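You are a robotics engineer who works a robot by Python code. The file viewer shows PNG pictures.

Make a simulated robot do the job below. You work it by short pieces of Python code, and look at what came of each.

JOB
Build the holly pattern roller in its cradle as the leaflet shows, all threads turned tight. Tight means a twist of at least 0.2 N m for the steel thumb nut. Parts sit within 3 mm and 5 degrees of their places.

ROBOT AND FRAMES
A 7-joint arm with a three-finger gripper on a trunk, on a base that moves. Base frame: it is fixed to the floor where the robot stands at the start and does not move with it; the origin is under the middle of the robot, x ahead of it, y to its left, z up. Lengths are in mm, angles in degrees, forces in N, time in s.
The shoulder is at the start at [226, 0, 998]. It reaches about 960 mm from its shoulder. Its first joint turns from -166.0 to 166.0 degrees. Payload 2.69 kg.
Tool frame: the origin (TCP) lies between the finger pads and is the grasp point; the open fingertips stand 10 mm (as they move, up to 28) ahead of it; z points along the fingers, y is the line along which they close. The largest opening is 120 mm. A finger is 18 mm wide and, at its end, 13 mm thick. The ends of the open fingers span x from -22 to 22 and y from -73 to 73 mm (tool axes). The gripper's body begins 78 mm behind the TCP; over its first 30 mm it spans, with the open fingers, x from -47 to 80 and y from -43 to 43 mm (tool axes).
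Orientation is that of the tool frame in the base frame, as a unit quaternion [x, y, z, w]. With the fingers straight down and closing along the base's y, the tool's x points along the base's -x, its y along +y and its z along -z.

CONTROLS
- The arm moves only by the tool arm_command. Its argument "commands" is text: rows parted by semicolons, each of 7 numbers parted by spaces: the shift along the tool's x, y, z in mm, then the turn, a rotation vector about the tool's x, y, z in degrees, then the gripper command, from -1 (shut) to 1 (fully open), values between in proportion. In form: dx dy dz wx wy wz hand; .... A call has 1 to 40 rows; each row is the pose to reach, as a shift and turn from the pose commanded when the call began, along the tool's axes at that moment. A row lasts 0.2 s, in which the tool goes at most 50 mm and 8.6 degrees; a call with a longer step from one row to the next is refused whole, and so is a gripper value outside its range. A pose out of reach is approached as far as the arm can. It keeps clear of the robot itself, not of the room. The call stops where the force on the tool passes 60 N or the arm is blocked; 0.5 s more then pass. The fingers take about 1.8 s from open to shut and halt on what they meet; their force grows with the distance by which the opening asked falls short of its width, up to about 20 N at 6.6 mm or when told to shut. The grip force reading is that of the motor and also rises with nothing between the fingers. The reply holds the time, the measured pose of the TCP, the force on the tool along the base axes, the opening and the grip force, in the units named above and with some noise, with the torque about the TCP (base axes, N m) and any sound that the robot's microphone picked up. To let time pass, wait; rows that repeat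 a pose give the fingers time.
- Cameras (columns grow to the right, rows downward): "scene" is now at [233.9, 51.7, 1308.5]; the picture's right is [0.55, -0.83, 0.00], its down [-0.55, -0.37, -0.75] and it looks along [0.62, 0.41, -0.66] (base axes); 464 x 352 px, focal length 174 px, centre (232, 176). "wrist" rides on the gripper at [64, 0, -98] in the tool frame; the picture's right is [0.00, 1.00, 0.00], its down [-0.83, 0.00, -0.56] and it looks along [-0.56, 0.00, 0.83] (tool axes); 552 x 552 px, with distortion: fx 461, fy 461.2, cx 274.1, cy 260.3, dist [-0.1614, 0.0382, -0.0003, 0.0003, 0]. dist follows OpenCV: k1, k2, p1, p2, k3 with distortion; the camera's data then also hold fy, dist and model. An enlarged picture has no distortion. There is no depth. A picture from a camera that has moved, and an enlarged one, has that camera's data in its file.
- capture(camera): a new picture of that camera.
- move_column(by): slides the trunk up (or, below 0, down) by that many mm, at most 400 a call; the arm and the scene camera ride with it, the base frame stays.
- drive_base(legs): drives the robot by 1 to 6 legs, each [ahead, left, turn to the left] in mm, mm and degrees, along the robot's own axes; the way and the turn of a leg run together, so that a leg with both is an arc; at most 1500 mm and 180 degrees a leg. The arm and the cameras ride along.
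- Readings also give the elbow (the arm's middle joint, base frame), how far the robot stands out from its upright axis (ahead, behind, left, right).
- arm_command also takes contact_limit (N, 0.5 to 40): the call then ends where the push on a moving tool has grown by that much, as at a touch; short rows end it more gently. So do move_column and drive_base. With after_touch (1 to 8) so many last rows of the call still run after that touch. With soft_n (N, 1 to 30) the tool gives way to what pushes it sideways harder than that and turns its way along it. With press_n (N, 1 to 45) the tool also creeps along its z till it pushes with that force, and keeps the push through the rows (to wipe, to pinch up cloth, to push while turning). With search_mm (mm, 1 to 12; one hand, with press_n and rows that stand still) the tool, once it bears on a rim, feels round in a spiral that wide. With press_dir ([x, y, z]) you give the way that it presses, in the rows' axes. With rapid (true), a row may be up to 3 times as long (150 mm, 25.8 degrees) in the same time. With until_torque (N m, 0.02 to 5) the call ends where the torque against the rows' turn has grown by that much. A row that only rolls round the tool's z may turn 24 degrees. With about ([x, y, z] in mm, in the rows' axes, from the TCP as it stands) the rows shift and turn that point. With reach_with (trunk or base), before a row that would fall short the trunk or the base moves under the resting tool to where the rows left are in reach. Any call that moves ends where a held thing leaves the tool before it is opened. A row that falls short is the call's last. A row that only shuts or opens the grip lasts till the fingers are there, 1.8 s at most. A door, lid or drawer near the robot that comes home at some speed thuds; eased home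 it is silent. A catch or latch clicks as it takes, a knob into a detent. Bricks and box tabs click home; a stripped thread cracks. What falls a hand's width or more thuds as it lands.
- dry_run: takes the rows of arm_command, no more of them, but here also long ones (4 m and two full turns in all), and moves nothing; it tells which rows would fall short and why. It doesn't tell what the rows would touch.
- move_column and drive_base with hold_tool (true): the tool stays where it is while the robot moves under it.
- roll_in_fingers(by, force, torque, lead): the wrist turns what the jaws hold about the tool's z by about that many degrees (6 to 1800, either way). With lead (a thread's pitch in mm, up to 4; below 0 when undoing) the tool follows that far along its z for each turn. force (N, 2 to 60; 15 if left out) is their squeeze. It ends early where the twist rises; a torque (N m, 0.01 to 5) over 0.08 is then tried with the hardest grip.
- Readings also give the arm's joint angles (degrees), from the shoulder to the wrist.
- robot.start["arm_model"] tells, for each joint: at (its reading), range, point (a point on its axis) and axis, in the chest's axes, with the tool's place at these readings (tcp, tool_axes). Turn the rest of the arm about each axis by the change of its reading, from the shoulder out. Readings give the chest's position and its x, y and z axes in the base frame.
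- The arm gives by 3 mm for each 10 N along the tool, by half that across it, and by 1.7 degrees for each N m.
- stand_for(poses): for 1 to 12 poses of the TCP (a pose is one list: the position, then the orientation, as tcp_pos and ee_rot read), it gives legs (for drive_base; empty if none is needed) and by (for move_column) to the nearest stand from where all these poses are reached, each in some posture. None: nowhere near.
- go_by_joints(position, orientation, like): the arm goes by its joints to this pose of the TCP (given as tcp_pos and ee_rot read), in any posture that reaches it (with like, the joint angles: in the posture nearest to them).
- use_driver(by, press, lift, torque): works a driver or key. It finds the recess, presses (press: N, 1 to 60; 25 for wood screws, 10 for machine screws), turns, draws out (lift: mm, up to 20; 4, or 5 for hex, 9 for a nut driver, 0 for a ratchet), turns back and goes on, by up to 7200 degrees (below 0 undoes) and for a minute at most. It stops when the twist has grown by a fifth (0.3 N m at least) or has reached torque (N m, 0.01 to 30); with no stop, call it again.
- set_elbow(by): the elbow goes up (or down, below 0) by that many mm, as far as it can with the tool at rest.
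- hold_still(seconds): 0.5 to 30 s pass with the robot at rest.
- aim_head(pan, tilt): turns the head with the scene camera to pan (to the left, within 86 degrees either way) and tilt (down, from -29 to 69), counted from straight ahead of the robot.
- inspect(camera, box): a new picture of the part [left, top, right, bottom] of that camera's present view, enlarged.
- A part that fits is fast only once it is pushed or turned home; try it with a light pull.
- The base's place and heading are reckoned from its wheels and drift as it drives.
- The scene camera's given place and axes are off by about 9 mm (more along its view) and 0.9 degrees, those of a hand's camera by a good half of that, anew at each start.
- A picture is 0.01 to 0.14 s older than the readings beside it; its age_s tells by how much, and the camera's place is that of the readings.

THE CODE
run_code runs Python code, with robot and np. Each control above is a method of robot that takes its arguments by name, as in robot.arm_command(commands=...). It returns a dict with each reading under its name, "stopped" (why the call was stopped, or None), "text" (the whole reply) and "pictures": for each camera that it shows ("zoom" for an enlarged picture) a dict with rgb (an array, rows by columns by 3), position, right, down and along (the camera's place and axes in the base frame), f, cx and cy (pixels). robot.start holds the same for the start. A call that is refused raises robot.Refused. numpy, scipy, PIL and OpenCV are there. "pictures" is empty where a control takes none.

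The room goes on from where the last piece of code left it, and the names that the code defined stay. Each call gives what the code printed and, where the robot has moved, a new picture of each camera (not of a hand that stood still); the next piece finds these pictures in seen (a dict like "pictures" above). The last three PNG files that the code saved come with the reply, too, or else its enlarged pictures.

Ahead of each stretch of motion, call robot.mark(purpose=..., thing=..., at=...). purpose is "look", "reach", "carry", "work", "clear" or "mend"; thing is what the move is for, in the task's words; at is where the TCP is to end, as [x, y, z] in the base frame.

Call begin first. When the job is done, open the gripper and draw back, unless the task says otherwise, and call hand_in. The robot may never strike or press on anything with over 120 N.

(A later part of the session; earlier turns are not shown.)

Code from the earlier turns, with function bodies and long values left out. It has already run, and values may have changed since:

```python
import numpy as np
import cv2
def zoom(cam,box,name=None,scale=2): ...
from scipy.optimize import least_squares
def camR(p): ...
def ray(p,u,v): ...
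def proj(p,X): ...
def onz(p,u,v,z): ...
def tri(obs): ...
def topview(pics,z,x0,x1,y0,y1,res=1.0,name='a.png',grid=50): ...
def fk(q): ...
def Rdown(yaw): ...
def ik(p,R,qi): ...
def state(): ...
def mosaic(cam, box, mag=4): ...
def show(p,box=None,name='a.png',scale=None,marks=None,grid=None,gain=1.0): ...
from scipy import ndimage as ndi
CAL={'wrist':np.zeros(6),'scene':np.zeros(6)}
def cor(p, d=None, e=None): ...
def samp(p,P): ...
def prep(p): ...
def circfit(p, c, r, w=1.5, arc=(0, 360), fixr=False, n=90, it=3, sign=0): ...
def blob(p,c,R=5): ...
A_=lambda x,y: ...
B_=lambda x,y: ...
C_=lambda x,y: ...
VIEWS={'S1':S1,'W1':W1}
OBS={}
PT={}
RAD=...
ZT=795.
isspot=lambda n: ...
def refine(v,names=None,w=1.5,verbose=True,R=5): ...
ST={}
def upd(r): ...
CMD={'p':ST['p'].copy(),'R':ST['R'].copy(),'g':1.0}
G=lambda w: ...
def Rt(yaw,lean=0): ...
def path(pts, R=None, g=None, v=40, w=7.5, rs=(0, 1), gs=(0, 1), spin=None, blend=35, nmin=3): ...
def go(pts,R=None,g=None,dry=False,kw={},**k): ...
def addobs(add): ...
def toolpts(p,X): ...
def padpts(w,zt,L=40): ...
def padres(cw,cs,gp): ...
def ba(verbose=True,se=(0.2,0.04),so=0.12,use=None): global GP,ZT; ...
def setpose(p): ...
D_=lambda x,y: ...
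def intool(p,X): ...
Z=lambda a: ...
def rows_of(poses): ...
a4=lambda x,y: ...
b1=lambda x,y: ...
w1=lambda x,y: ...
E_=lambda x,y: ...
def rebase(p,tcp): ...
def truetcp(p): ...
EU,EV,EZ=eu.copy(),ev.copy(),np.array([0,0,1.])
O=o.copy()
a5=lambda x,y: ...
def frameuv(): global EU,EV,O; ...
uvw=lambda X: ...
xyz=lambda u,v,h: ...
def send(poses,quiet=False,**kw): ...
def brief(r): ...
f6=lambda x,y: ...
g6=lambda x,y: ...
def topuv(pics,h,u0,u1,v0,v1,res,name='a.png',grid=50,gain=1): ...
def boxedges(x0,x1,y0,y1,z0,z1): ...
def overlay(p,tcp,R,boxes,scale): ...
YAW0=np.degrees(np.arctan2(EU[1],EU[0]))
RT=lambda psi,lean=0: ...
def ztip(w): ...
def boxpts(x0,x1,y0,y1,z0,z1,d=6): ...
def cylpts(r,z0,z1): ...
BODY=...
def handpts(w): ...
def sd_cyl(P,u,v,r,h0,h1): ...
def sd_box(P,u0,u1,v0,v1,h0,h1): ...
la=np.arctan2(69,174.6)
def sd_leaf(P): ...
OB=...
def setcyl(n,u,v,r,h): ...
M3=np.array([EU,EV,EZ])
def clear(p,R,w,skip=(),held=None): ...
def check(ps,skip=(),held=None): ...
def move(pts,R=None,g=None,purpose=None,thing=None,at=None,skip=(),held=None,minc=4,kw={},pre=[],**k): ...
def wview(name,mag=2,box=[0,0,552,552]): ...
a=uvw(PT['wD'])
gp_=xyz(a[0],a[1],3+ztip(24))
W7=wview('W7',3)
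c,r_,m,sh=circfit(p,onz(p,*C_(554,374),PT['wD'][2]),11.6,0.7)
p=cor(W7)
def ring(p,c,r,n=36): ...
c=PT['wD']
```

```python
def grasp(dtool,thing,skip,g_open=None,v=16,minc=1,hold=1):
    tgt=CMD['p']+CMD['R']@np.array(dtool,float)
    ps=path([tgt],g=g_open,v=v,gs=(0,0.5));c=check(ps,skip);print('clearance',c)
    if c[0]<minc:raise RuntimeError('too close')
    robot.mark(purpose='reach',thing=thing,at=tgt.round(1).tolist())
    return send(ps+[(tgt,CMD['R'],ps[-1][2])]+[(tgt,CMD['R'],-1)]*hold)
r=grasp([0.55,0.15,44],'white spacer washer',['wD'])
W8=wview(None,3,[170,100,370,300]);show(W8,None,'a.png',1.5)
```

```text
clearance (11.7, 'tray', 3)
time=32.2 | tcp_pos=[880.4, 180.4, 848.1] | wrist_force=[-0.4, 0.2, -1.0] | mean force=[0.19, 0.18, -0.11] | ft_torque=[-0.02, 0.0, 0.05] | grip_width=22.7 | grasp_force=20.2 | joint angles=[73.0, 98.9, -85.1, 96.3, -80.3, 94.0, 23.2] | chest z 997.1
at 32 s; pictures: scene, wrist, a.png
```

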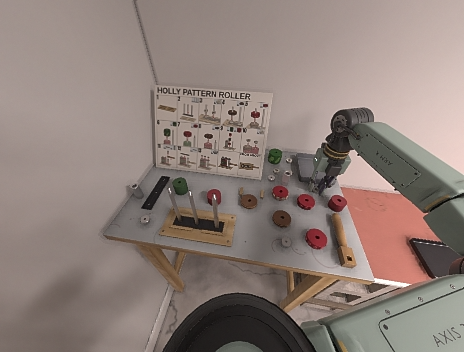

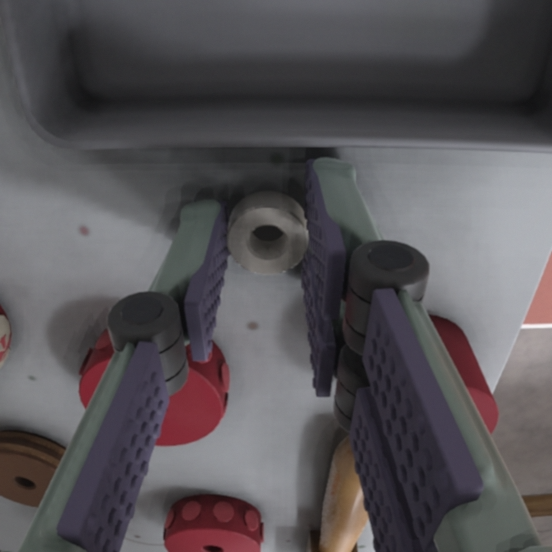

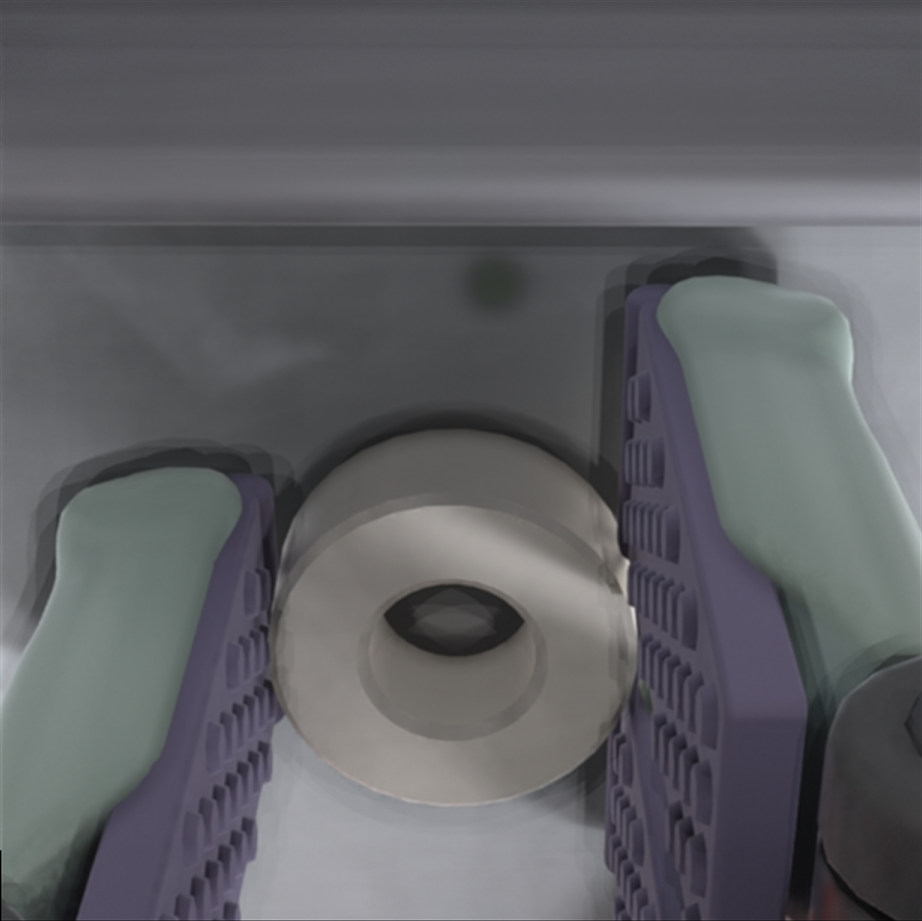

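```python
OB.pop('wD')
def heldcyl(r,z0,z1):return np.array([[r*np.cos(a),r*np.sin(a),z] for a in np.arange(0,6.28,0.2) for z in(z0,z1)]+[[0,0,z1]])
hv=PT['t1']+[0,0,31+33]
r=move([CMD['p']+[0,0,110],xyz(20,-110,225),hv],RT(0),None,'carry','white spacer washer',PT['t1']-[0,0,72],skip=['tray'],held=heldcyl(12,21,31),v=45,blend=70)
W9=wview('W9',3);show(W9,[150,150,1750,1050],'a.png',0.75,marks=proj(cor(W9),[PT[n] for n in('scrBL','scrBR','oBL','oBR','cBL','cBR','pkBL','pkBR','t1','t2','t3','cFL','scrFL','s11','s16','nutL')]),gain=1.3)
```

```text
rows 18 clearance (22.1, 'redR', 0)
time=36.1 | tcp_pos=[597.8, 553.2, 1040.5] | wrist_force=[-0.4, 0.3, -0.5] | ft_torque=[0.0, 0.0, -0.02] | grip_width=22.7 | grasp_force=19.8 | joint angles=[32.5, 117.3, -59.2, 116.1, -51.3, 102.0, 94.6] | chest z 998.4
at 36 s; pictures: scene, wrist, a.png
```

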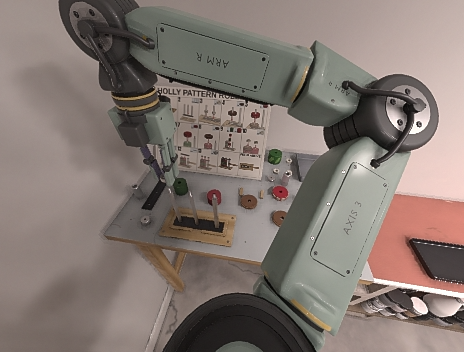

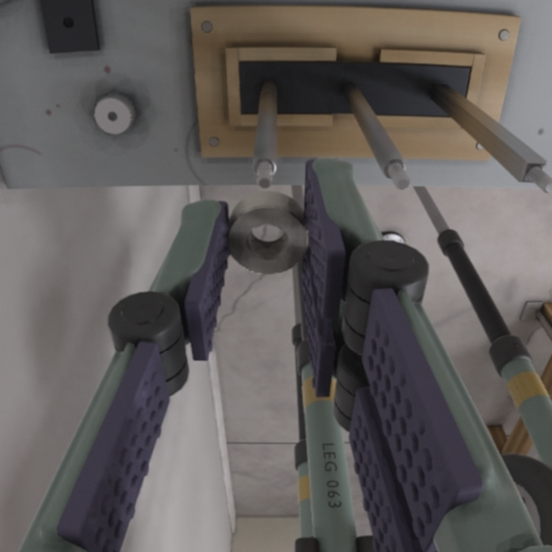

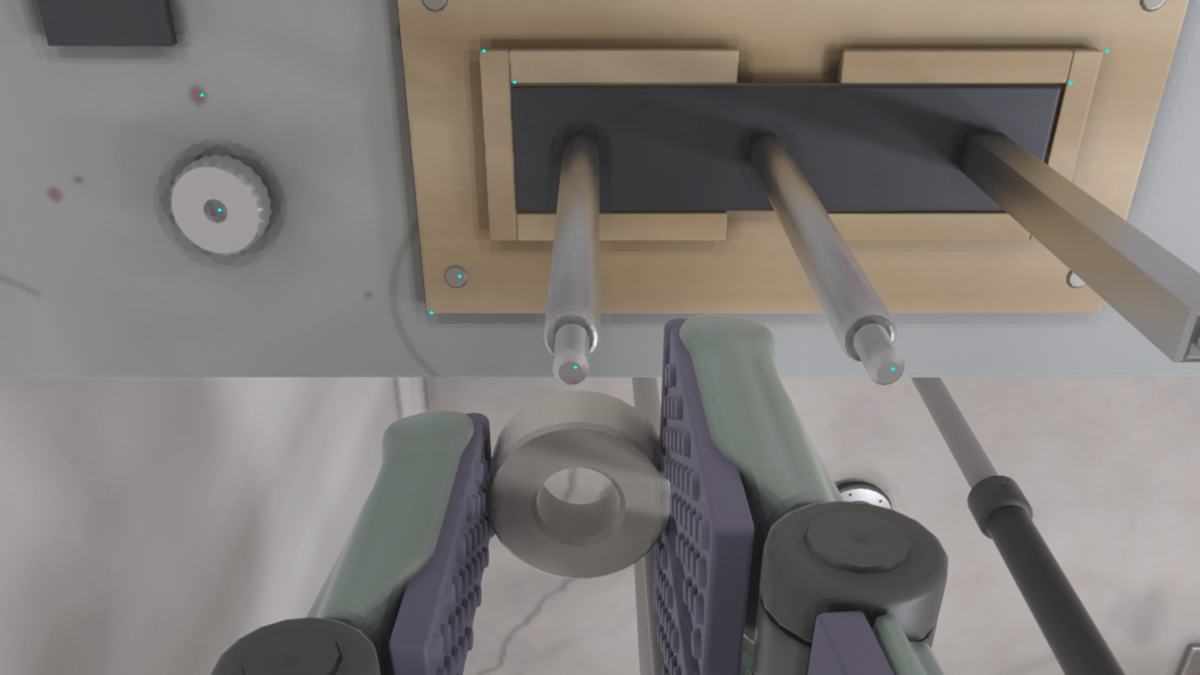

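```python
f9=lambda x,y:(150+x/.75,150+y/.75)
addobs({'t1':{'W9':f9(570.5,371)},'t2':{'W9':f9(888.5,372.5)},'scrFL':{'W9':f9(455.5,276)},'s16':{'W9':f9(198,95)},'oBL':{'W9':f9(480,50.5)},'oBR':{'W9':f9(1102,50)},'pkBL':{'W9':f9(511,83)},'cFL':{'W9':f9(427,313)},'cFR':{'W9':f9(1099,313)},'nutL':{'W9':f9(215,210.5)},'ph1':{'W9':C_(0,0)}})
OBS.pop(('W9','ph1'))
ba(so=0.25,se=(0.7,0.12),verbose=False);frameuv();print(CAL,ZT,W9['e'])
for n in('t1','t2','t3','cBL','cBR','cFL','cFR','oBL','oBR','pkBL','pkBR','scrBL','scrBR','scrFL','scrFR'):print(n,uvw(PT[n]))
ROD={k:uvw(PT['t%d'%k]) for k in(1,2,3)}
STACK={1:[],2:[],3:[]}   # (r,h0,h1) of the parts on each rod
def hull_mask(p,sets,dil):
    m=np.zeros(p['rgb'].shape[:2],np.uint8)
    for X in sets:
        X=X[(X-p['position'])@p['along']>15]
        if len(X)>2:cv2.fillConvexPoly(m,cv2.convexHull(np.clip(proj(p,X),-5000,8000).astype(np.int32)),1)
    return cv2.dilate(m,np.ones((dil,dil),np.uint8))
def handsets(p,held=None):
    w=p['w'];zt=ztip(w);S=[]
    for x0,x1,sg in((4,22,1),(-22,-4,1),(-9,9,-1)):
        S+=[boxpts(x0,x1,sg*w/2,sg*(w/2+14),zt-47,zt,50),boxpts(x0-2,x1+2,sg*(w/2+2),sg*(w/2+21),zt-60,zt-42,50),np.vstack([boxpts(x0,x1,sg*(w/2+1),sg*(w/2+19),zt-50,zt-49,50),boxpts(x0,x1,sg*16,sg*36,-82,-81,50)])]
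    if held is not None:S.append(held)
    return [p['tcp']+s_@p['R'].T for s_ in S]
def cylset(u,v,r,h0,h1):return np.array([xyz(u+r*np.cos(a),v+r*np.sin(a),h) for a in np.arange(0,6.28,0.3) for h in(h0,h1)])
RR_=4.65
def track(V,held=None,name='a.png',box=None,st=1.0,sr=0.15,extra=[]):
    q0=cor(V,None,np.zeros(6));k=V['f']/461;mh=hull_mask(q0,handsets(V,held),int(5*k));mh|=cv2.dilate((V['rgb'].max(2)==0).astype(np.uint8),np.ones((15,15),np.uint8))
    st_=[cylset(*ROD[j][:2],r,h0,h1) for j in ROD for r,h0,h1 in STACK[j]]+extra;rods=[cylset(*ROD[j][:2],7 if j==3 else 5,10,158) for j in ROD]
    ms=mh|hull_mask(q0,st_,int(5*k));ma=ms|hull_mask(q0,rods,int(7*k))
    X=[];T=[];grp=[]
    def line(a,b,g,mask,d=3):
        a,b=xyz(*a),xyz(*b);n=int(np.linalg.norm(b-a)/d);P=a+(b-a)*((np.arange(n)+.5)/n)[:,None];addp(P,np.tile((b-a)/np.linalg.norm(b-a),(n,1)),g,mask)
    def addp(P,Tn,g,mask):
        uv=proj(q0,P);H,W=mask.shape;ok=(uv[:,0]>15)&(uv[:,0]<W-15)&(uv[:,1]>15)&(uv[:,1]<H-15)&((P-q0['position'])@q0['along']>30)
        ok[ok]=mask[uv[ok,1].astype(int),uv[ok,0].astype(int)]==0;X.extend(P[ok]);T.extend(Tn[ok]);grp.extend([g]*ok.sum())
    cu=uvw(q0['position']);hb=5.4
    for sg in(1,-1):
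        line((sg*49.9,-103,hb if cu[0]*sg<50 else 0),(sg*49.9,103,hb if cu[0]*sg<50 else 0),'bu%d'%sg,ma)
        line((-48,sg*105,hb if cu[1]*sg<105 else 0),(48,sg*105,hb if cu[1]*sg<105 else 0),'bv%d'%sg,ma)
        line((-16,sg*75.5,10.1),(16,sg*75.5,10.1),'iv%d'%sg,ma,2)
        for s2 in(1,-1):
            line((sg*17.5,s2*16,10.1),(sg*17.5,s2*74,10.1),'iu%d'%sg,ma)
    for n in('scrBL','scrBR','scrFL','scrFR'):
        a=np.arange(0,6.28,0.5);c=uvw(PT[n]);addp(np.array([xyz(c[0]+3.5*np.cos(t),c[1]+3.5*np.sin(t),6) for t in a]),np.array([-np.sin(t)*EU+np.cos(t)*EV for t in a]),n,ma)
    for j in ROD:
        c=ROD[j];d=cu[:2]-c[:2];D=np.linalg.norm(d);d/=D;n_=np.array([-d[1],d[0]]);h0=max([12]+[s_[2]+2 for s_ in STACK[j]])
        oth=mh|hull_mask(q0,[s_ for i,s_ in enumerate(rods) if i+1!=j and np.linalg.norm(ROD[i+1][:2]-cu[:2])<D]+[cylset(*ROD[i][:2],r,a,b) for i in ROD if i!=j and np.linalg.norm(ROD[i][:2]-cu[:2])<D for r,a,b in STACK[i]]+extra,int(5*k))
        for sg in(1,-1):
            for r,a,b in(([(RR_,h0,141)] if j<3 and h0<136 else [])+([(2.9,146,155.5)] if h0<150 else [])):
                e=c[:2]+r*(d*r/D+sg*n_*np.sqrt(1-(r/D)**2));line((*e,a),(*e,b),'rod%d%s%d'%(j,'s' if r>3 else 't',sg),oth,3 if r>3 else 1.5)
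    X=np.array(X);T=np.array(T);grp=np.array(grp);e=np.zeros(6)
    for rng,fs in((2.2,0.5),(1.3,0.25),(0.8,0.15)):
        q=cor(V,None,e);uv=proj(q,X);t=proj(q,X+T*0.1)-uv;t/=np.linalg.norm(t,axis=1)[:,None];n=np.stack([-t[:,1],t[:,0]],1);sc=((X-q['position'])@q['along'])/q['f']
        ss=np.linspace(-rng,rng,33);I=0
        for o_ in(-1.5,0,1.5):
            P=uv[:,None,:]+n[:,None,:]*(ss[None,:]/sc[:,None])[...,None]+t[:,None,:]*o_
            I=I+np.stack([ndi.map_coordinates(V['fl'][...,c],[P[...,1],P[...,0]],order=1,mode='nearest') for c in range(3)],-1)/3
        I=np.concatenate([I,1.5*(I[...,:1]-I[...,2:])],-1)
        g=np.linalg.norm(ndi.gaussian_filter1d(I,1.0,axis=1,order=1,mode='nearest'),axis=2)/(ss[1]-ss[0]);j=np.clip((g*np.exp(-0.5*(ss/rng/0.9)**2)).argmax(1),1,31);i=np.arange(len(j))
        den=g[i,j-1]-2*g[i,j]+g[i,j+1];off=np.clip(0.5*(g[i,j-1]-g[i,j+1])/np.where(np.abs(den)>1e-6,den,1e9),-1,1)
        E=uv+n*((ss[j]+off*(ss[1]-ss[0]))/sc)[:,None];wt=np.clip(g[i,j]/40,0.05,1)
        sm={a:V[a] for a in('position','right','down','along','f','cx','cy','cam')}
        res=lambda x:((proj(cor(sm,None,x),X)-E)*n).sum(1)*sc
        w2=wt.copy()
        for it in range(5):
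            e=least_squares(lambda x:np.r_[res(x)*np.sqrt(w2)/0.5,x[:3]/st,x[3:]/sr],e).x;w2=wt/(1+(res(e)/fs)**2)
    V['e']=e;rs=res(e)
    print('e',e,'n',len(X),'inl',(np.abs(rs)<0.3).mean().round(2),{g_:round(float(np.median(rs[grp==g_])),2) for g_ in map(str,np.unique(grp))})
    if name:show(V,box,name,None,marks=proj(cor(V),X),gain=1.3)
    return e
eb=W9['e'].copy();track(W9,heldcyl(12.5,21,31),box=[500,50,1890,900]);print(eb)
```

```text
{'wrist': array([ 4.26, -7.71,  0.32,  0.35,  0.4 , -0.23]), 'scene': array([ 2.9 ,  0.34,  8.21, -0.3 , -0.63,  0.34])} 819.8686305548503 [ 0.54 -0.35  0.17  0.02 -0.04 -0.02]
t1 [ -0.01  56.59 158.12]
t2 [ -0.27   4.62 158.1 ]
t3 [ -0.23 -55.35 158.22]
cBL [ 49.84 105.17   4.58]
cBR [  49.89 -104.87    5.16]
cFL [-49.77 104.87   5.68]
cFR [ -49.74 -104.64    5.09]
oBL [25.49 83.51  9.93]
oBR [ 25.44 -83.43   9.91]
pkBL [17.52 75.56  9.79]
pkBR [ 17.48 -75.56  10.53]
scrBL [38.08 95.02  5.99]
scrBR [ 38.01 -94.92   6.2 ]
scrFL [-37.88  95.15   6.08]
scrFR [ -93.47 -105.19  129.23]
e [ 0.89 -0.13  0.21  0.01 -0.02 -0.02] n 520 inl 0.77 {'bu-1': -0.05, 'bu1': -0.03, 'bv-1': -0.01, 'bv1': -0.06, 'iu-1': -0.01, 'iu1': -0.1, 'iv-1': -0.38, 'iv1': 0.15, 'rod1s-1': 0.49, 'rod1s1': -0.16, 'rod1t-1': 0.33, 'rod1t1': 0.17, 'rod2s-1': 0.48, 'rod2s1': -0.13, 'rod2t-1': -0.1, 'rod2t1': 0.04, 'rod3t-1': 0.05, 'rod3t1': -0.01, 'scrBL': -0.13, 'scrBR': -0.04, 'scrFL': -0.06, 'scrFR': -0.38}
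[ 0.54 -0.35  0.17  0.02 -0.04 -0.02]
at 36 s; pictures: a.png
```

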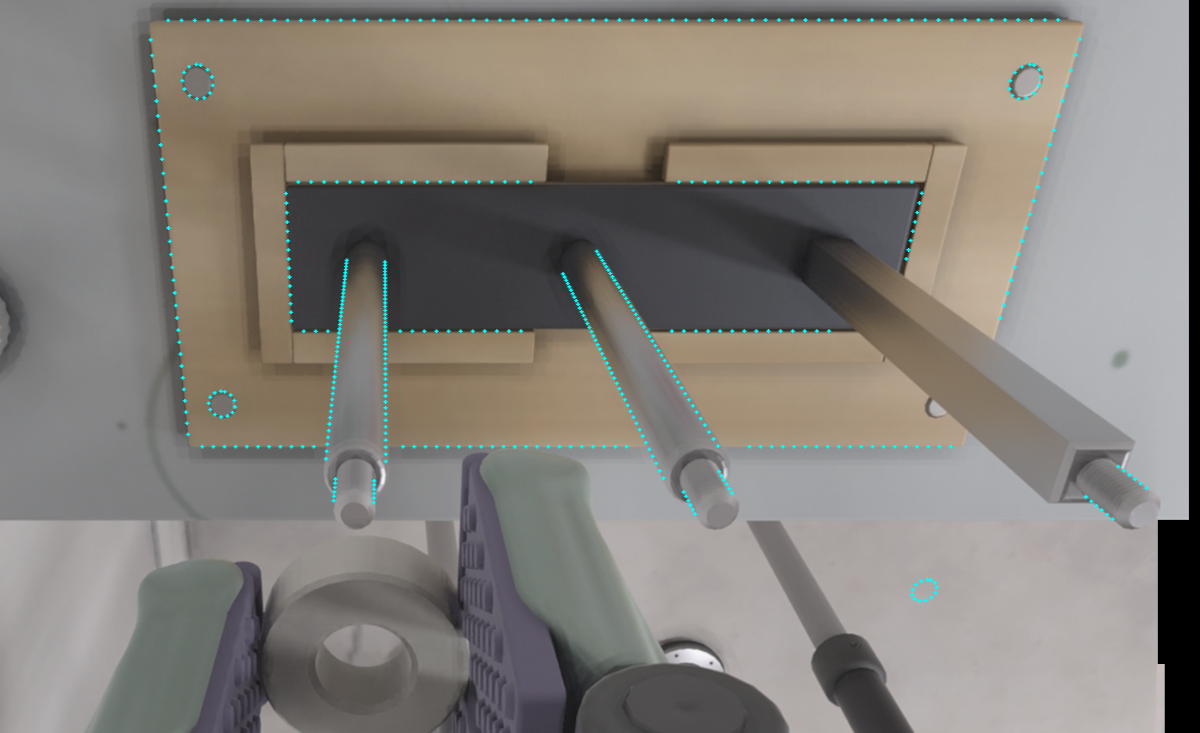

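```python
RR_=5.0
for k in list(OBS):
    if k[1]=='scrFR':OBS.pop(k)
PT['scrFR']=xyz(-38,-95,6)
def heldfit(V,ztop,r,w=2.0,arc=(0,360),c0=None,show_=None,rin=None):
    # centre of the held part's level top face; ztop is its distance under the TCP
    q=cor(V);t,R=truetcp(V);c=t+(R[:,2]*ztop if c0 is None else R@np.array(c0))
    c,rf,m,sh=circfit(q,c,r,w,arc);c,rf,m,sh=circfit(q,c,rf,0.6,arc);cs=q['position']+(c-q['position'])*r/rf
    print('held: tool',(c-t)@R,'r',round(rf,2),'rms',round(m,2),'share',round(sh,2),'by size',(cs-t)@R)
    if rin:
        c2,r2,m2,s2=circfit(q,c,rin,0.8);print('  bore',(c2-t)@R,round(r2,2),round(s2,2))
    if show_:
        uv=ring(q,c,r*1.35);show(V,[*uv.min(0),*uv.max(0)],show_,None,marks=np.vstack([ring(q,c,rf)]+([ring(q,c,rin)] if rin else [])),gain=1.3)
    return c,cs
track(W9,heldcyl(12.5,21,31),name=None)
c,cs=heldfit(W9,21,11.65,1.2,show_='a.png',rin=5.9)
print('washer',uvw(c),uvw(cs),'rod',ROD[1],'tip direct',uvw(onz(cor(W9),*OBS[('W9','t1')],PT['t1'][2])))
t,R=truetcp(W9);print('tool z in table axes',M3@R[:,2])
```

```text
e [ 0.47 -0.3   0.2   0.04 -0.07 -0.04] n 510 inl 0.92 {'bu-1': -0.03, 'bu1': -0.03, 'bv-1': 0.02, 'bv1': 0.01, 'iu-1': -0.01, 'iu1': -0.1, 'iv-1': -0.32, 'iv1': 0.23, 'rod1s-1': 0.0, 'rod1s1': 0.01, 'rod1t-1': 0.09, 'rod1t1': -0.07, 'rod2s-1': 0.01, 'rod2s1': 0.09, 'rod2t-1': -0.25, 'rod2t1': -0.13, 'rod3t-1': -0.03, 'rod3t1': -0.1, 'scrBL': -0.14, 'scrBR': -0.08, 'scrFL': -0.12, 'scrFR': -0.11}
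held: tool [-0.45  0.73 21.  ] r 11.72 rms 0.07 share 0.84 by size [-0.    0.74 20.28]
  bore [-0.94  0.58 21.  ] 6.02 0.92
washer [  0.14  54.53 200.08] [  0.58  54.52 200.79] rod [ -0.01  56.59 158.12] tip direct [ -0.17  56.58 158.12]
tool z in table axes [ 0. -0. -1.]
at 36 s; pictures: a.png
```

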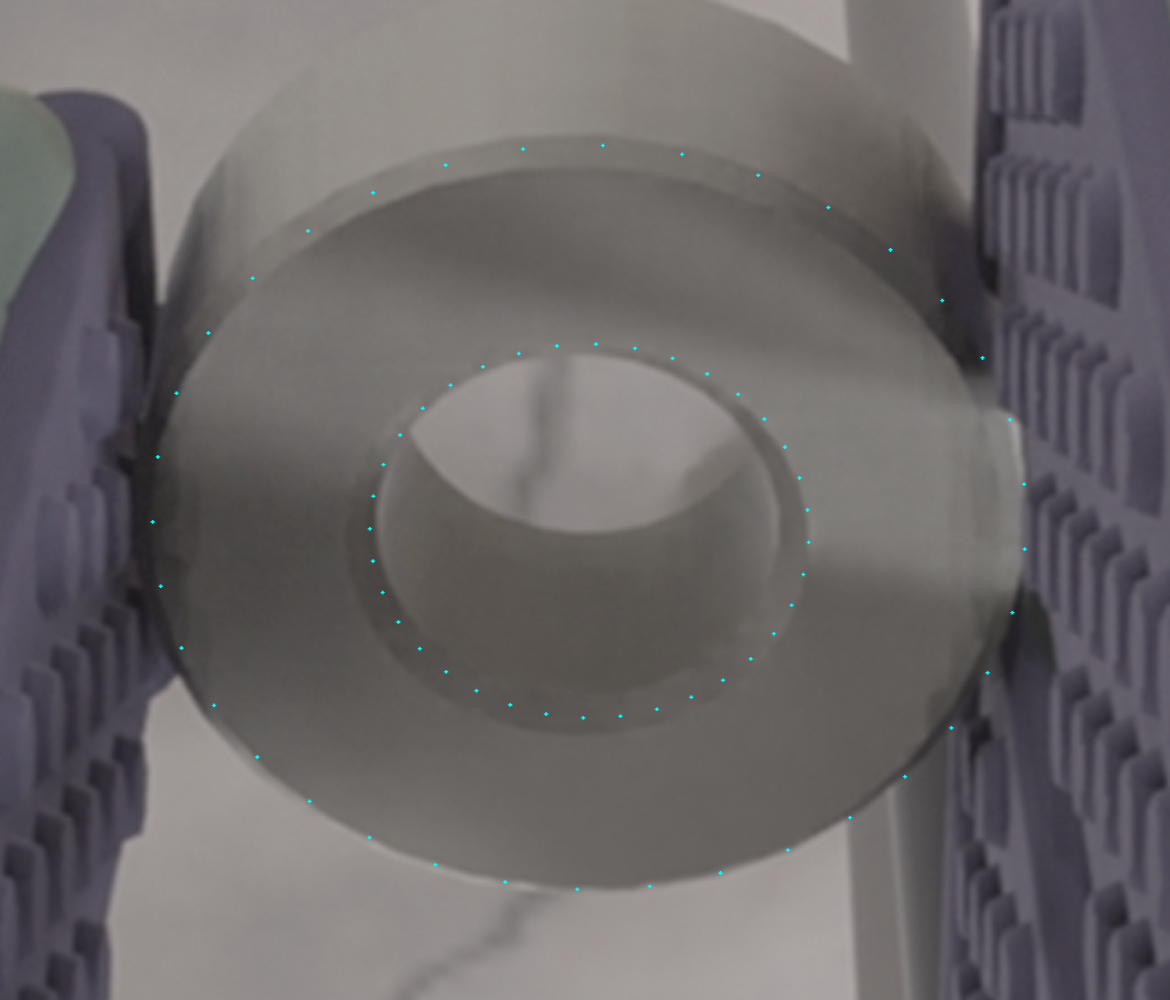

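```python
Rr=CMD['R'].copy();p1=CMD['p']-0.4*EU+1.75*EV
robot.mark(purpose='carry',thing='white spacer washer',at=(PT['t1']-[0,0,72]).round(1).tolist())
r=send([(CMD['p']+(p1-CMD['p'])*min(1,d/15)-d*EZ,Rr,-1) for d in(3,9,17,26,34,40,43)],contact_limit=4)
W10=wview('W10',3);track(W10,heldcyl(12.5,21,31),name=None)
t,R=truetcp(W10);print(uvw(t),uvw(CMD['p']),uvw(ST['p']),'before',uvw(truetcp(W9)[0]),uvw(W9['cmd']))
q=cor(W10);c=t+R@np.array([-0.3,0.4,20.3]);print(uvw(c))
uv=ring(q,c,15);show(W10,[*uv.min(0),*uv.max(0)],'a.png',None,marks=np.vstack([ring(q,c,5.95),ring(q,PT['t1'],1.9,12)]),gain=1.4);
```

```text
time=38.5 | tcp_pos=[595.4, 556.8, 998.1] | wrist_force=[-0.2, -0.8, -0.9] | ft_torque=[0.03, -0.01, 0.01] | grip_width=22.7 | grasp_force=19.6 | joint angles=[32.7, 115.1, -63.2, 121.0, -54.6, 97.5, 95.9] | chest z 998.4
e [-0.46  0.16 -0.03  0.04 -0.02 -0.03] n 458 inl 0.94 {'bu-1': -0.01, 'bu1': -0.03, 'bv-1': 0.05, 'bv1': -0.01, 'iu-1': -0.22, 'iu1': -0.05, 'iv-1': -0.35, 'iv1': 0.23, 'rod1s-1': 0.01, 'rod1s1': 0.03, 'rod2s-1': -0.04, 'rod2s1': 0.09, 'rod2t-1': 0.12, 'rod2t1': -0.12, 'scrBL': -0.2, 'scrBR': -0.11, 'scrFL': -0.11, 'scrFR': -0.18}
[ -0.44  58.78 178.7 ] [ -0.21  58.31 178.68] [ -0.38  58.47 178.23] before [  0.57  55.31 221.08] [  0.19  56.56 221.68]
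[ -0.71  58.37 158.4 ]
at 38 s; pictures: scene, wrist, a.png
```

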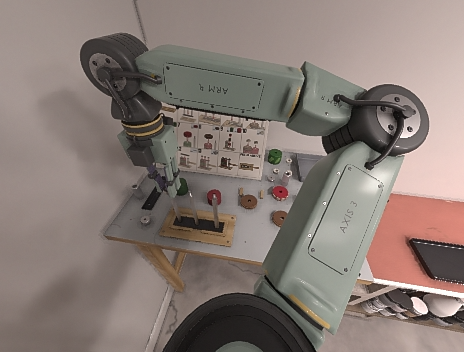

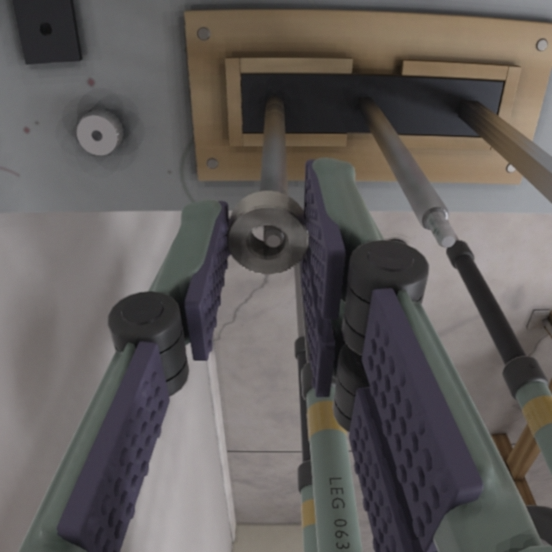

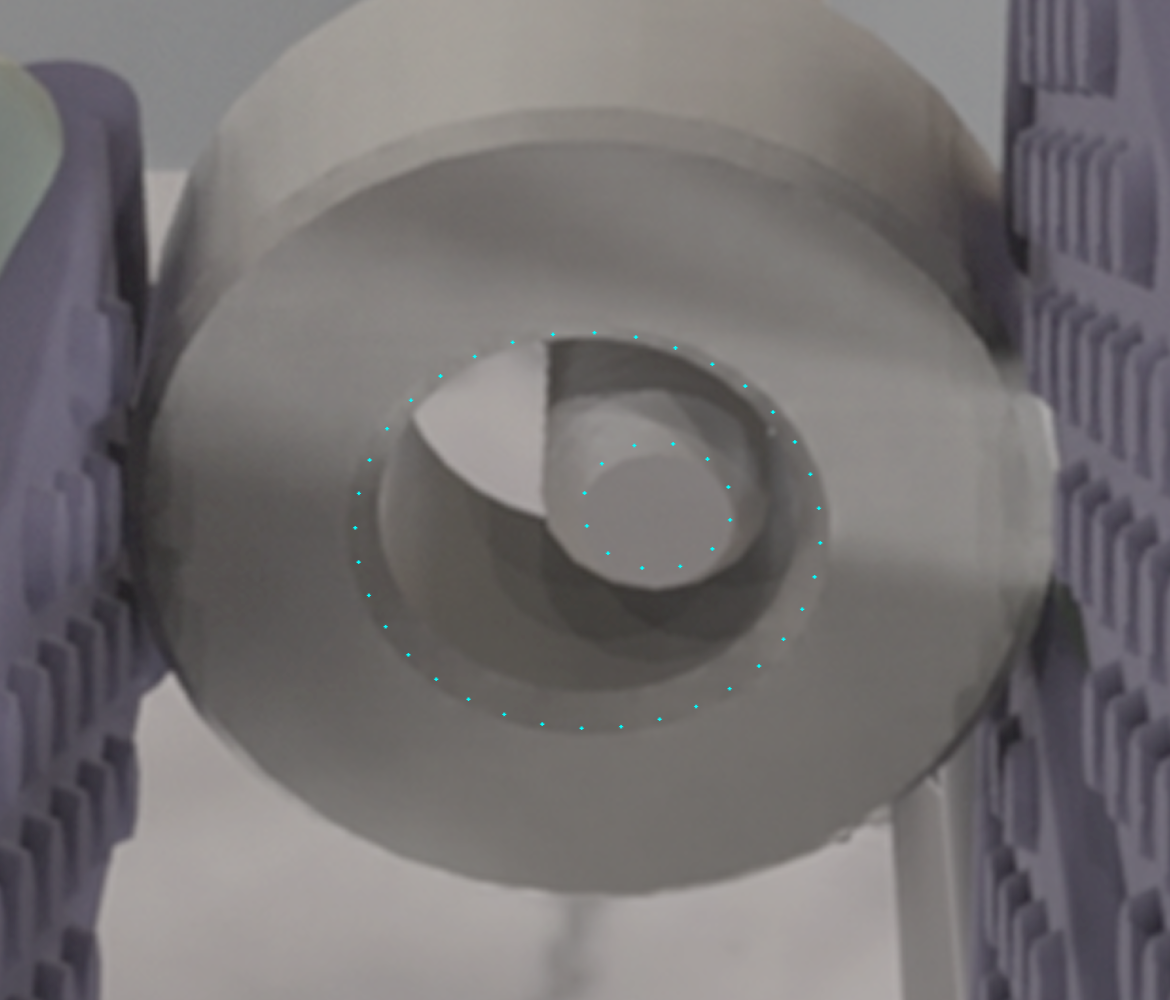

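```python
p1=CMD['p']+0.5*EU-1.4*EV
r=send([(p1-d*EZ,Rr,-1) for d in(0.5,1.5,3,5,8,12,17,22)],contact_limit=5)
if not r['stopped']:
    r=go([np.r_[p1[:2],ZT+86]],v=20,kw=dict(contact_limit=8))
W11=wview(None,3);track(W11,heldcyl(12.5,21,31),name=None);print(uvw(truetcp(W11)[0]),uvw(CMD['p']),uvw(ST['p']))
```

```text
time=40.5 | tcp_pos=[595.6, 554.9, 976.3] | wrist_force=[-0.5, -0.1, 0.1] | ft_torque=[0.02, -0.01, 0.0] | grip_width=22.7 | grasp_force=19.9 | joint angles=[33.0, 113.9, -65.5, 123.4, -56.6, 95.4, 96.4] | chest z 998.4
time=43.8 | tcp_pos=[596.4, 556.1, 904.6] | wrist_force=[0.7, -0.5, 1.1] | ft_torque=[-0.02, -0.01, 0.03] | grip_width=22.7 | grasp_force=19.9 | joint angles=[32.6, 109.8, -73.9, 129.4, -64.7, 89.3, 98.7] | chest z 998.4
e [-0.58  0.28  0.23 -0.01 -0.07 -0.08] n 278 inl 0.93 {'bu-1': -0.09, 'bu1': 0.04, 'bv1': 0.02, 'iu-1': -0.22, 'iu1': -0.08, 'iv1': 0.37, 'rod1s-1': -0.06, 'rod1s1': 0.05, 'rod1t-1': -0.04, 'rod1t1': 0.49, 'rod2s-1': 0.03, 'rod2s1': 0.06, 'scrBL': -0.19}
[-0.01 57.56 85.57] [ 0.29 56.91 86.  ] [ 0.45 57.58 84.73]
at 44 s; pictures: scene, wrist, 265_zoom.png, 266_zoom.png, 267_zoom.png
```

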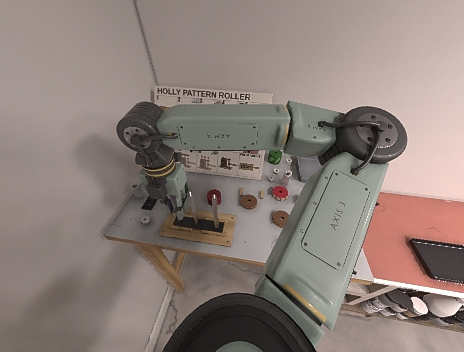

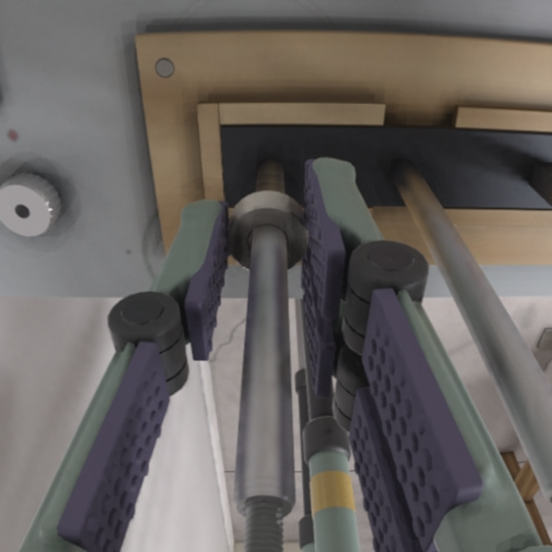

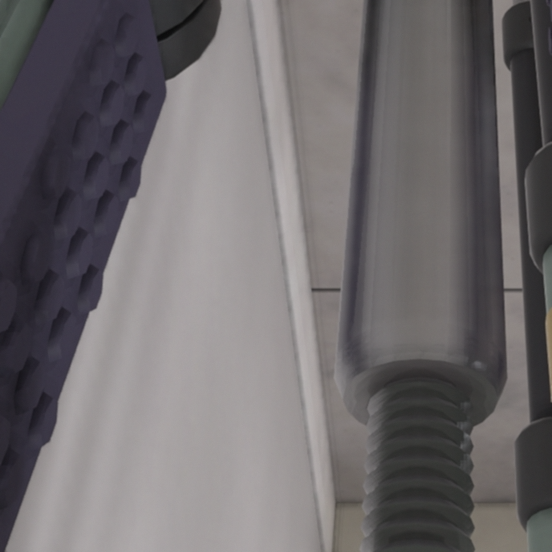

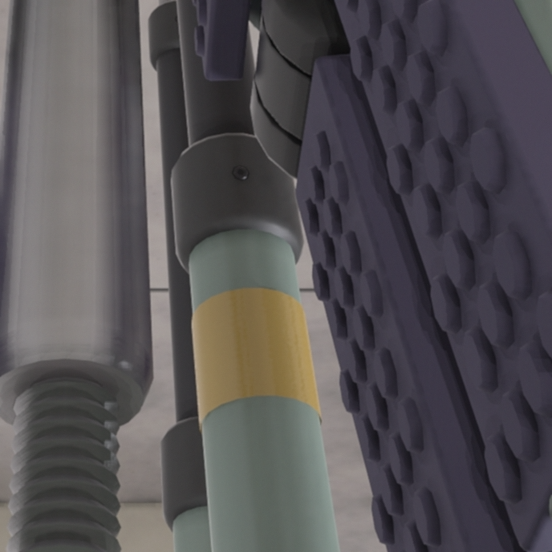

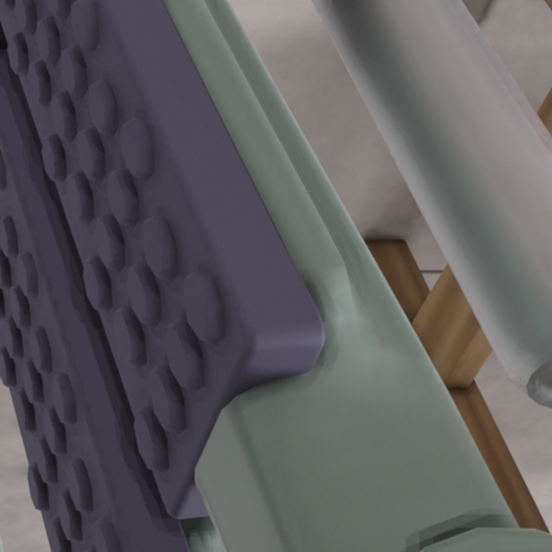

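```python
SLf=prep(mosaic('scene',[230,80,307,170],6));show(SLf,None,'a.png',1.5,marks=proj(cor(SLf),[xyz(222+a*np.sin(la),-175,a*np.cos(la)) for a in range(0,320,20)]))
for n in('wC','wB','wA'):
    a=uvw(PT[n]);print(n,a,[(ps_,*clear(xyz(a[0],a[1],31),RT(ps_),34,[n])) for ps_ in (-20,-10,0,10,70,80,90,100,110,120,170,180)])
```

```text
wC [ 273.73 -280.93   10.  ] [(-20, -4.2, 'tray'), (-10, -1.8, 'tray'), (0, 1.5, 'tray'), (10, -1.8, 'tray'), (70, 0.9, 'tray'), (80, 5.1, 'tray'), (90, 9.2, 'sleeveR'), (100, 11.5, 'sleeveR'), (110, 10.9, 'wB'), (120, 7.0, 'wB'), (170, 0.4, 'tray'), (180, 1.5, 'tray')]
wB [ 275.89 -232.85   10.44] [(-20, 3.4, 'wC'), (-10, 5.1, 'wC'), (0, 5.2, 'wC'), (10, 4.0, 'wC'), (70, -2.4, 'leaf'), (80, -2.5, 'leaf'), (90, -2.2, 'leaf'), (100, -2.2, 'leaf'), (110, -0.8, 'leaf'), (120, 2.2, 'holly'), (170, 5.0, 'wC'), (180, 5.3, 'wC')]
wA [ 350.67 -287.12    9.83] [(-20, -10.4, 'tray'), (-10, -10.3, 'wallB'), (0, -8.6, 'wallB'), (10, -10.3, 'wallB'), (70, -5.3, 'tray'), (80, -1.1, 'tray'), (90, 3.8, 'tray'), (100, 7.1, 'tray'), (110, 6.9, 'tray'), (120, 2.8, 'tray'), (170, -5.8, 'tray'), (180, -4.7, 'tray')]
at 44 s; pictures: a.png
```

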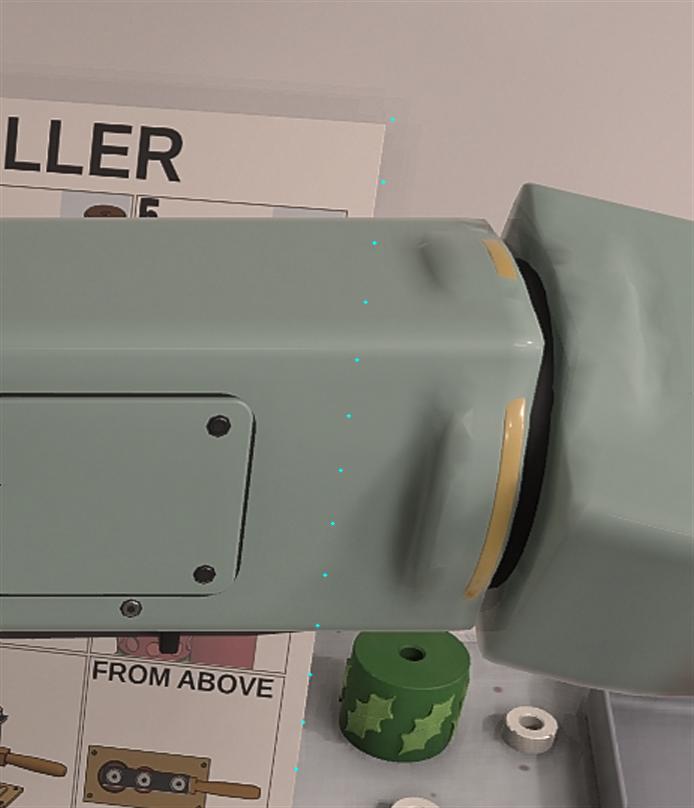

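```python
def release(thing,w):
    robot.mark(purpose='clear',thing=thing,at=CMD['p'].round(1).tolist())
    r=send([(CMD['p'],CMD['R'],G(w))],quiet=False);return r
def leave(thing,w,pts,R,g,nxt,at,hup=235,rs=(0.3,0.9),**k):
    # open, rise off the rod and flow on to the next grasp
    release(thing,w);up=np.r_[CMD['p'][:2],ZT+hup]
    return move([up]+pts,R,g,'reach',nxt,at,rs=rs,gs=(0.35,0.8),v=48,blend=45,**k)
a=uvw(PT['wC']);gp_=xyz(a[0],a[1],31)
ps=path([np.r_[CMD['p'][:2],ZT+235],xyz(40,-130,235),gp_+[0,0,150],gp_+[0,0,50]],RT(100),G(35),rs=(0.3,0.85),v=48,blend=45);print(len(ps),check(ps))
r=leave('white spacer washer',36,[xyz(40,-130,235),gp_+[0,0,150],gp_+[0,0,50]],RT(100),G(35),'white spacer washer',gp_,rs=(0.3,0.85))
STACK[1].append((12,10,20))
def look(name,near,mag=3,rad=160):
    V=wview(name,mag);show(V,None,'a.png',1.8/mag,marks=proj(cor(V),[PT[n] for n in PT if np.linalg.norm(PT[n]-near)<rad and n in OB or isspot(n) and np.linalg.norm(PT[n]-near)<rad]));return V
W12=look('W12',gp_)
```

```text
29 (-2.3, 't1', 2)
time=44.6 | tcp_pos=[596.5, 556.1, 904.5] | wrist_force=[-0.3, 0.3, 0.4] | mean force=[-0.21, -0.03, 0.13] | ft_torque=[0.02, 0.02, -0.02] | grip_width=36.2 | grasp_force=0.0 | joint angles=[32.6, 109.8, -73.9, 129.5, -64.7, 89.3, 98.7] | chest z 998.4
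rows 29 clearance (7.1, 't1', 0)
time=50.7 | tcp_pos=[935.0, 282.4, 898.6] | wrist_force=[-0.2, 0.3, -0.2] | ft_torque=[0.0, 0.0, 0.0] | grip_width=36.2 | grasp_force=0.0 | joint angles=[55.9, 101.0, -82.1, 84.0, -79.5, 99.0, -71.0] | chest z 998.8
at 51 s; pictures: scene, wrist, a.png
```

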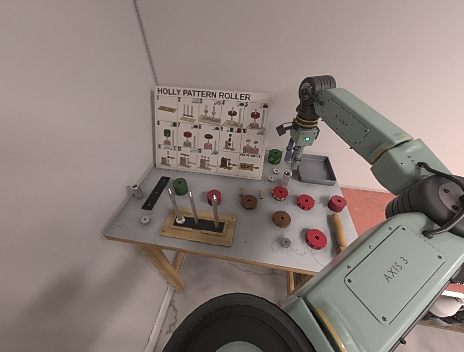

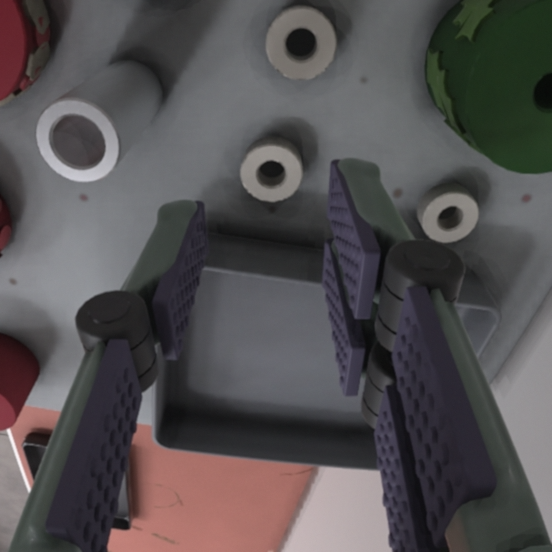

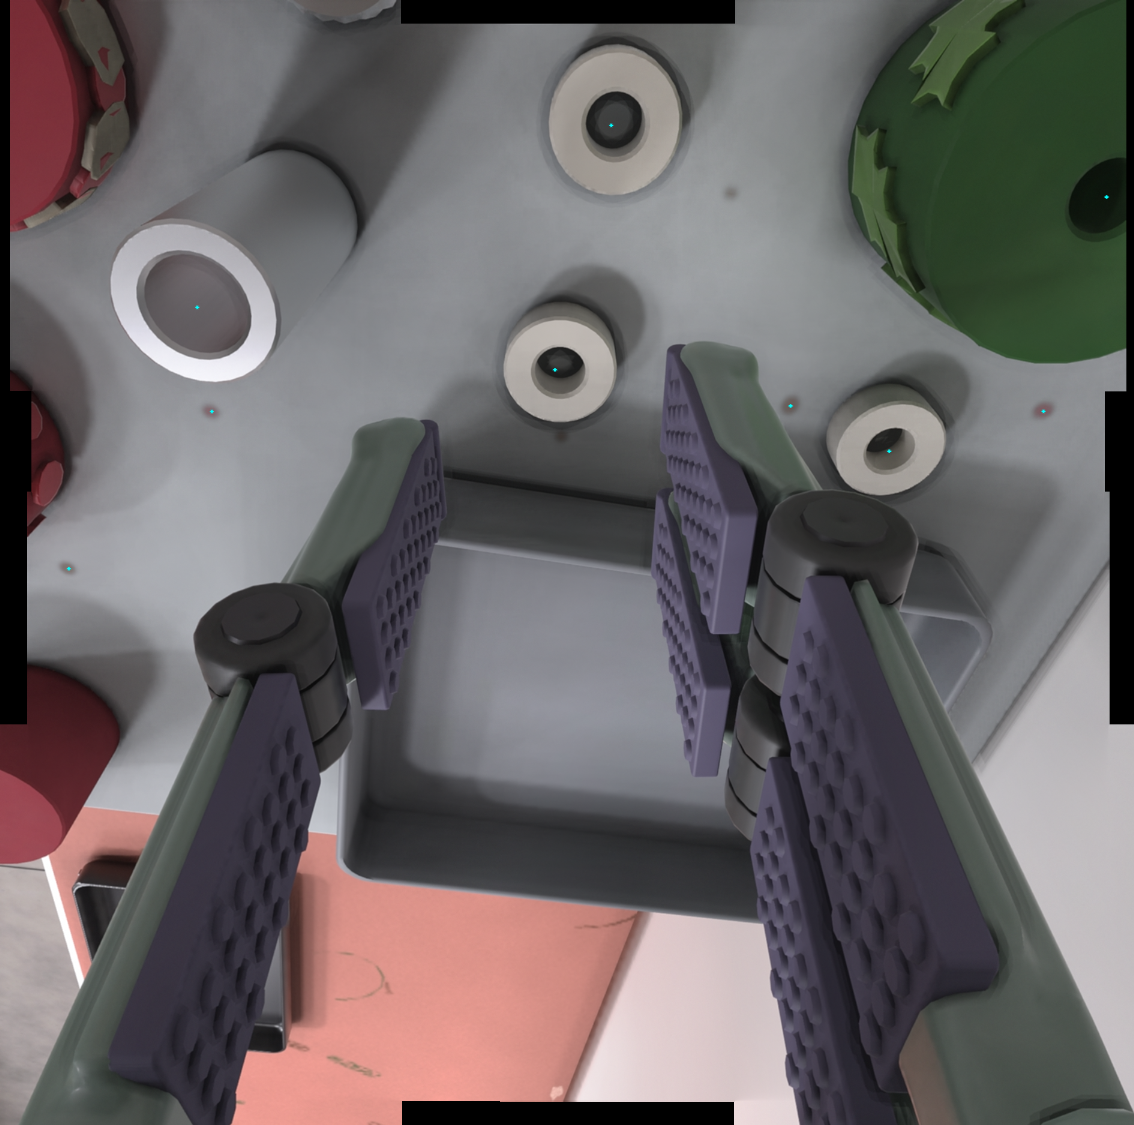

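```python
def spots(V,v,R=4):
    q=cor(V,None,np.zeros(6));mh=hull_mask(q,handsets(V),15);H,W=mh.shape;got=[]
    for n in PT:
        if not isspot(n) or np.linalg.norm(PT[n]-q['position'])>330 or (PT[n]-q['position'])@q['along']<50:continue
        uv=ring(q,PT[n],R,8)
        if uv.min()<40 or uv[:,0].max()>W-40 or uv[:,1].max()>H-40 or mh[uv[:,1].astype(int),uv[:,0].astype(int)].any():continue
        L=np.linspace(0.02,1,60)[:,None];P=((PT[n]+(q['position']-PT[n])*L)-O)@M3.T
        if min(f(P).min() for f in OB.values())<2.5:continue
        c,d=blob(q,PT[n],R)
        if 14<d<220 and np.linalg.norm(c-PT[n])<2.2:OBS[(v,n)]=proj(q,c)[0];got.append((n,(c-PT[n])[:2].round(1).tolist()))
    print('spots',got);return got
def pnp(V,v,st=0.9,sr=0.1):
    ns=[n for n in PT if (v,n) in OBS and (isspot(n))]
    if not ns:return
    X=np.array([PT[n] for n in ns]);U=np.array([OBS[(v,n)] for n in ns]);sm={a:V[a] for a in('position','right','down','along','f','cx','cy','cam')}
    sc=((X-V['position'])@V['along'])/V['f']
    V['e']=least_squares(lambda x:np.r_[((proj(cor(sm,None,x),X)-U)*sc[:,None]).ravel()/0.25,x[:3]/st,x[3:]/sr],np.zeros(6),loss='soft_l1').x;print('e',V['e'])
spots(W12,'W12');q=cor(W12)
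for n,r_ in(('wA',5.9),('wB',5.9),('wC',5.9),('sleeveR',11.8)):
    c,rf,m,sh=circfit(q,PT[n],11.65,1.5);c2,rf2,m2,sh2=circfit(q,c,r_,0.6);print(n,c-PT[n],rf,sh,c2-c,rf2,sh2);OBS[('W12',n)]=proj(q,c2)[0]
OBS.pop(('S1','wC'))
ba(so=0.25,se=(0.7,0.12),verbose=False,use=['S1','W1','W2','W3','W4','W5','W6','S6','W7','W9','W12']);frameuv();M3=np.array([EU,EV,EZ]);print(CAL,ZT,W12['e'])
for n in('wA','wB','wC','sleeveR','t1','t2','t3'):print(n,uvw(PT[n]))
q=cor(W12);c=onz(q,*OBS[('W12','wC')],ZT+10);d=intool(W12,c);print(d,circfit(q,PT['sleeveR'],8,0.8))
```

```text
spots [('s5', [-0.2, -0.1]), ('s8', [-0.2, 0.2]), ('s18', [-0.3, -0.0])]
wA [0.03 0.41 0.  ] 11.942281501468695 0.8333333333333334 [ 0.18 -0.47  0.  ] 5.801169831876264 0.8333333333333334
wB [0.55 0.47 0.  ] 11.9751821930836 0.7777777777777778 [ 0.16 -0.65  0.  ] 5.730989507768347 0.8222222222222222
wC [ 1.14 -0.32  0.  ] 11.621455583056486 0.9 [-0.08 -0.13  0.  ] 5.832033912570049 0.8777777777777778
sleeveR [-0.39 -0.11  0.  ] 11.949228056096432 1.0 [-0. -0.  0.] 11.949276133096344 1.0
{'wrist': array([ 4.25, -7.74,  0.31,  0.36,  0.4 , -0.23]), 'scene': array([ 2.91,  0.39,  8.18, -0.3 , -0.63,  0.33])} 819.8882743307284 [ 0.14 -0.04  0.02  0.   -0.01  0.01]
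wA [ 351.31 -287.35    9.3 ]
wB [ 276.77 -233.2     9.48]
wC [ 274.91 -281.95    8.76]
sleeveR [ 217.18 -261.74   53.95]
t1 [ -0.    56.61 158.08]
t2 [ -0.26   4.63 158.06]
t3 [ -0.22 -55.36 158.17]
[-0.94  0.94 70.26] (array([875.21, 289.28, 873.84]), np.float64(8.282768007367293), 0.007288637409373297, 1.0)
at 51 s; pictures: none, as the robot has not moved
```

```python
for n in('wA','wB','wC','sleeveR'):a=uvw(PT[n]);setcyl(n,a[0],a[1],12,10 if n[0]=='w' else 54)
r=grasp([-0.7,0.8,49.3],'white spacer washer',['wC'])
assert 21<r['grip_width']<25
OB.pop('wC')
hv=xyz(ROD[2][0],ROD[2][1],158+31+8)+RT(90)@np.array([0.3,-0.4,0])
r=move([CMD['p']+[0,0,125],xyz(60,-130,228),hv+[0,0,32],hv],RT(90),None,'carry','white spacer washer',xyz(*ROD[2][:2],86),skip=['tray','t2'],held=heldcyl(12,21,31),v=45,blend=60)
W13=wview('W13',3);track(W13,heldcyl(12.5,21,31),box=[300,0,1600,1200])
c,cs=heldfit(W13,20.5,5.9,1.2,show_='b.png',c0=[-0.4,0.4,20.5]);print(uvw(c),ROD[2],uvw(truetcp(W13)[0]),uvw(CMD['p']),uvw(ST['p']))
```

```text
clearance (12.0, 'sleeveR', 3)
time=52.7 | tcp_pos=[936.2, 283.0, 850.1] | wrist_force=[0.5, 0.0, 1.4] | mean force=[-0.12, -0.03, 0.13] | ft_torque=[0.01, 0.0, -0.02] | grip_width=22.6 | grasp_force=19.3 | joint angles=[56.5, 97.6, -85.2, 86.2, -82.5, 95.3, -70.4] | chest z 998.9
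rows 17 clearance (13.2, 'wB', 0)
time=56.5 | tcp_pos=[606.6, 505.3, 1015.4] | wrist_force=[0.4, -0.3, -0.5] | ft_torque=[-0.02, -0.01, -0.01] | grip_width=22.6 | grasp_force=19.6 | joint angles=[42.2, 114.4, -57.7, 123.3, -51.3, 100.5, 0.9] | chest z 998.7
e [-0.54 -0.78 -0.1  -0.06 -0.05 -0.07] n 318 inl 0.97 {'bu-1': 0.01, 'bu1': 0.02, 'iu-1': 0.13, 'iu1': -0.14, 'rod1s-1': -0.09, 'rod1s1': -0.02, 'rod1t-1': -0.05, 'rod1t1': -0.06, 'rod2s-1': 0.19, 'rod2s1': 0.13, 'rod3t-1': -0.03, 'rod3t1': -0.05}
held: tool [ 0.71  0.22 20.5 ] r 5.89 rms 0.07 share 0.98 by size [ 0.63  0.22 20.63]
[ -0.8    6.65 175.62] [ -0.27   4.62 158.1 ] [ -0.98   5.98 196.12] [ -0.67   4.92 197.  ] [ -0.22   5.78 195.51]
at 57 s; pictures: scene, wrist, a.png, b.png
```

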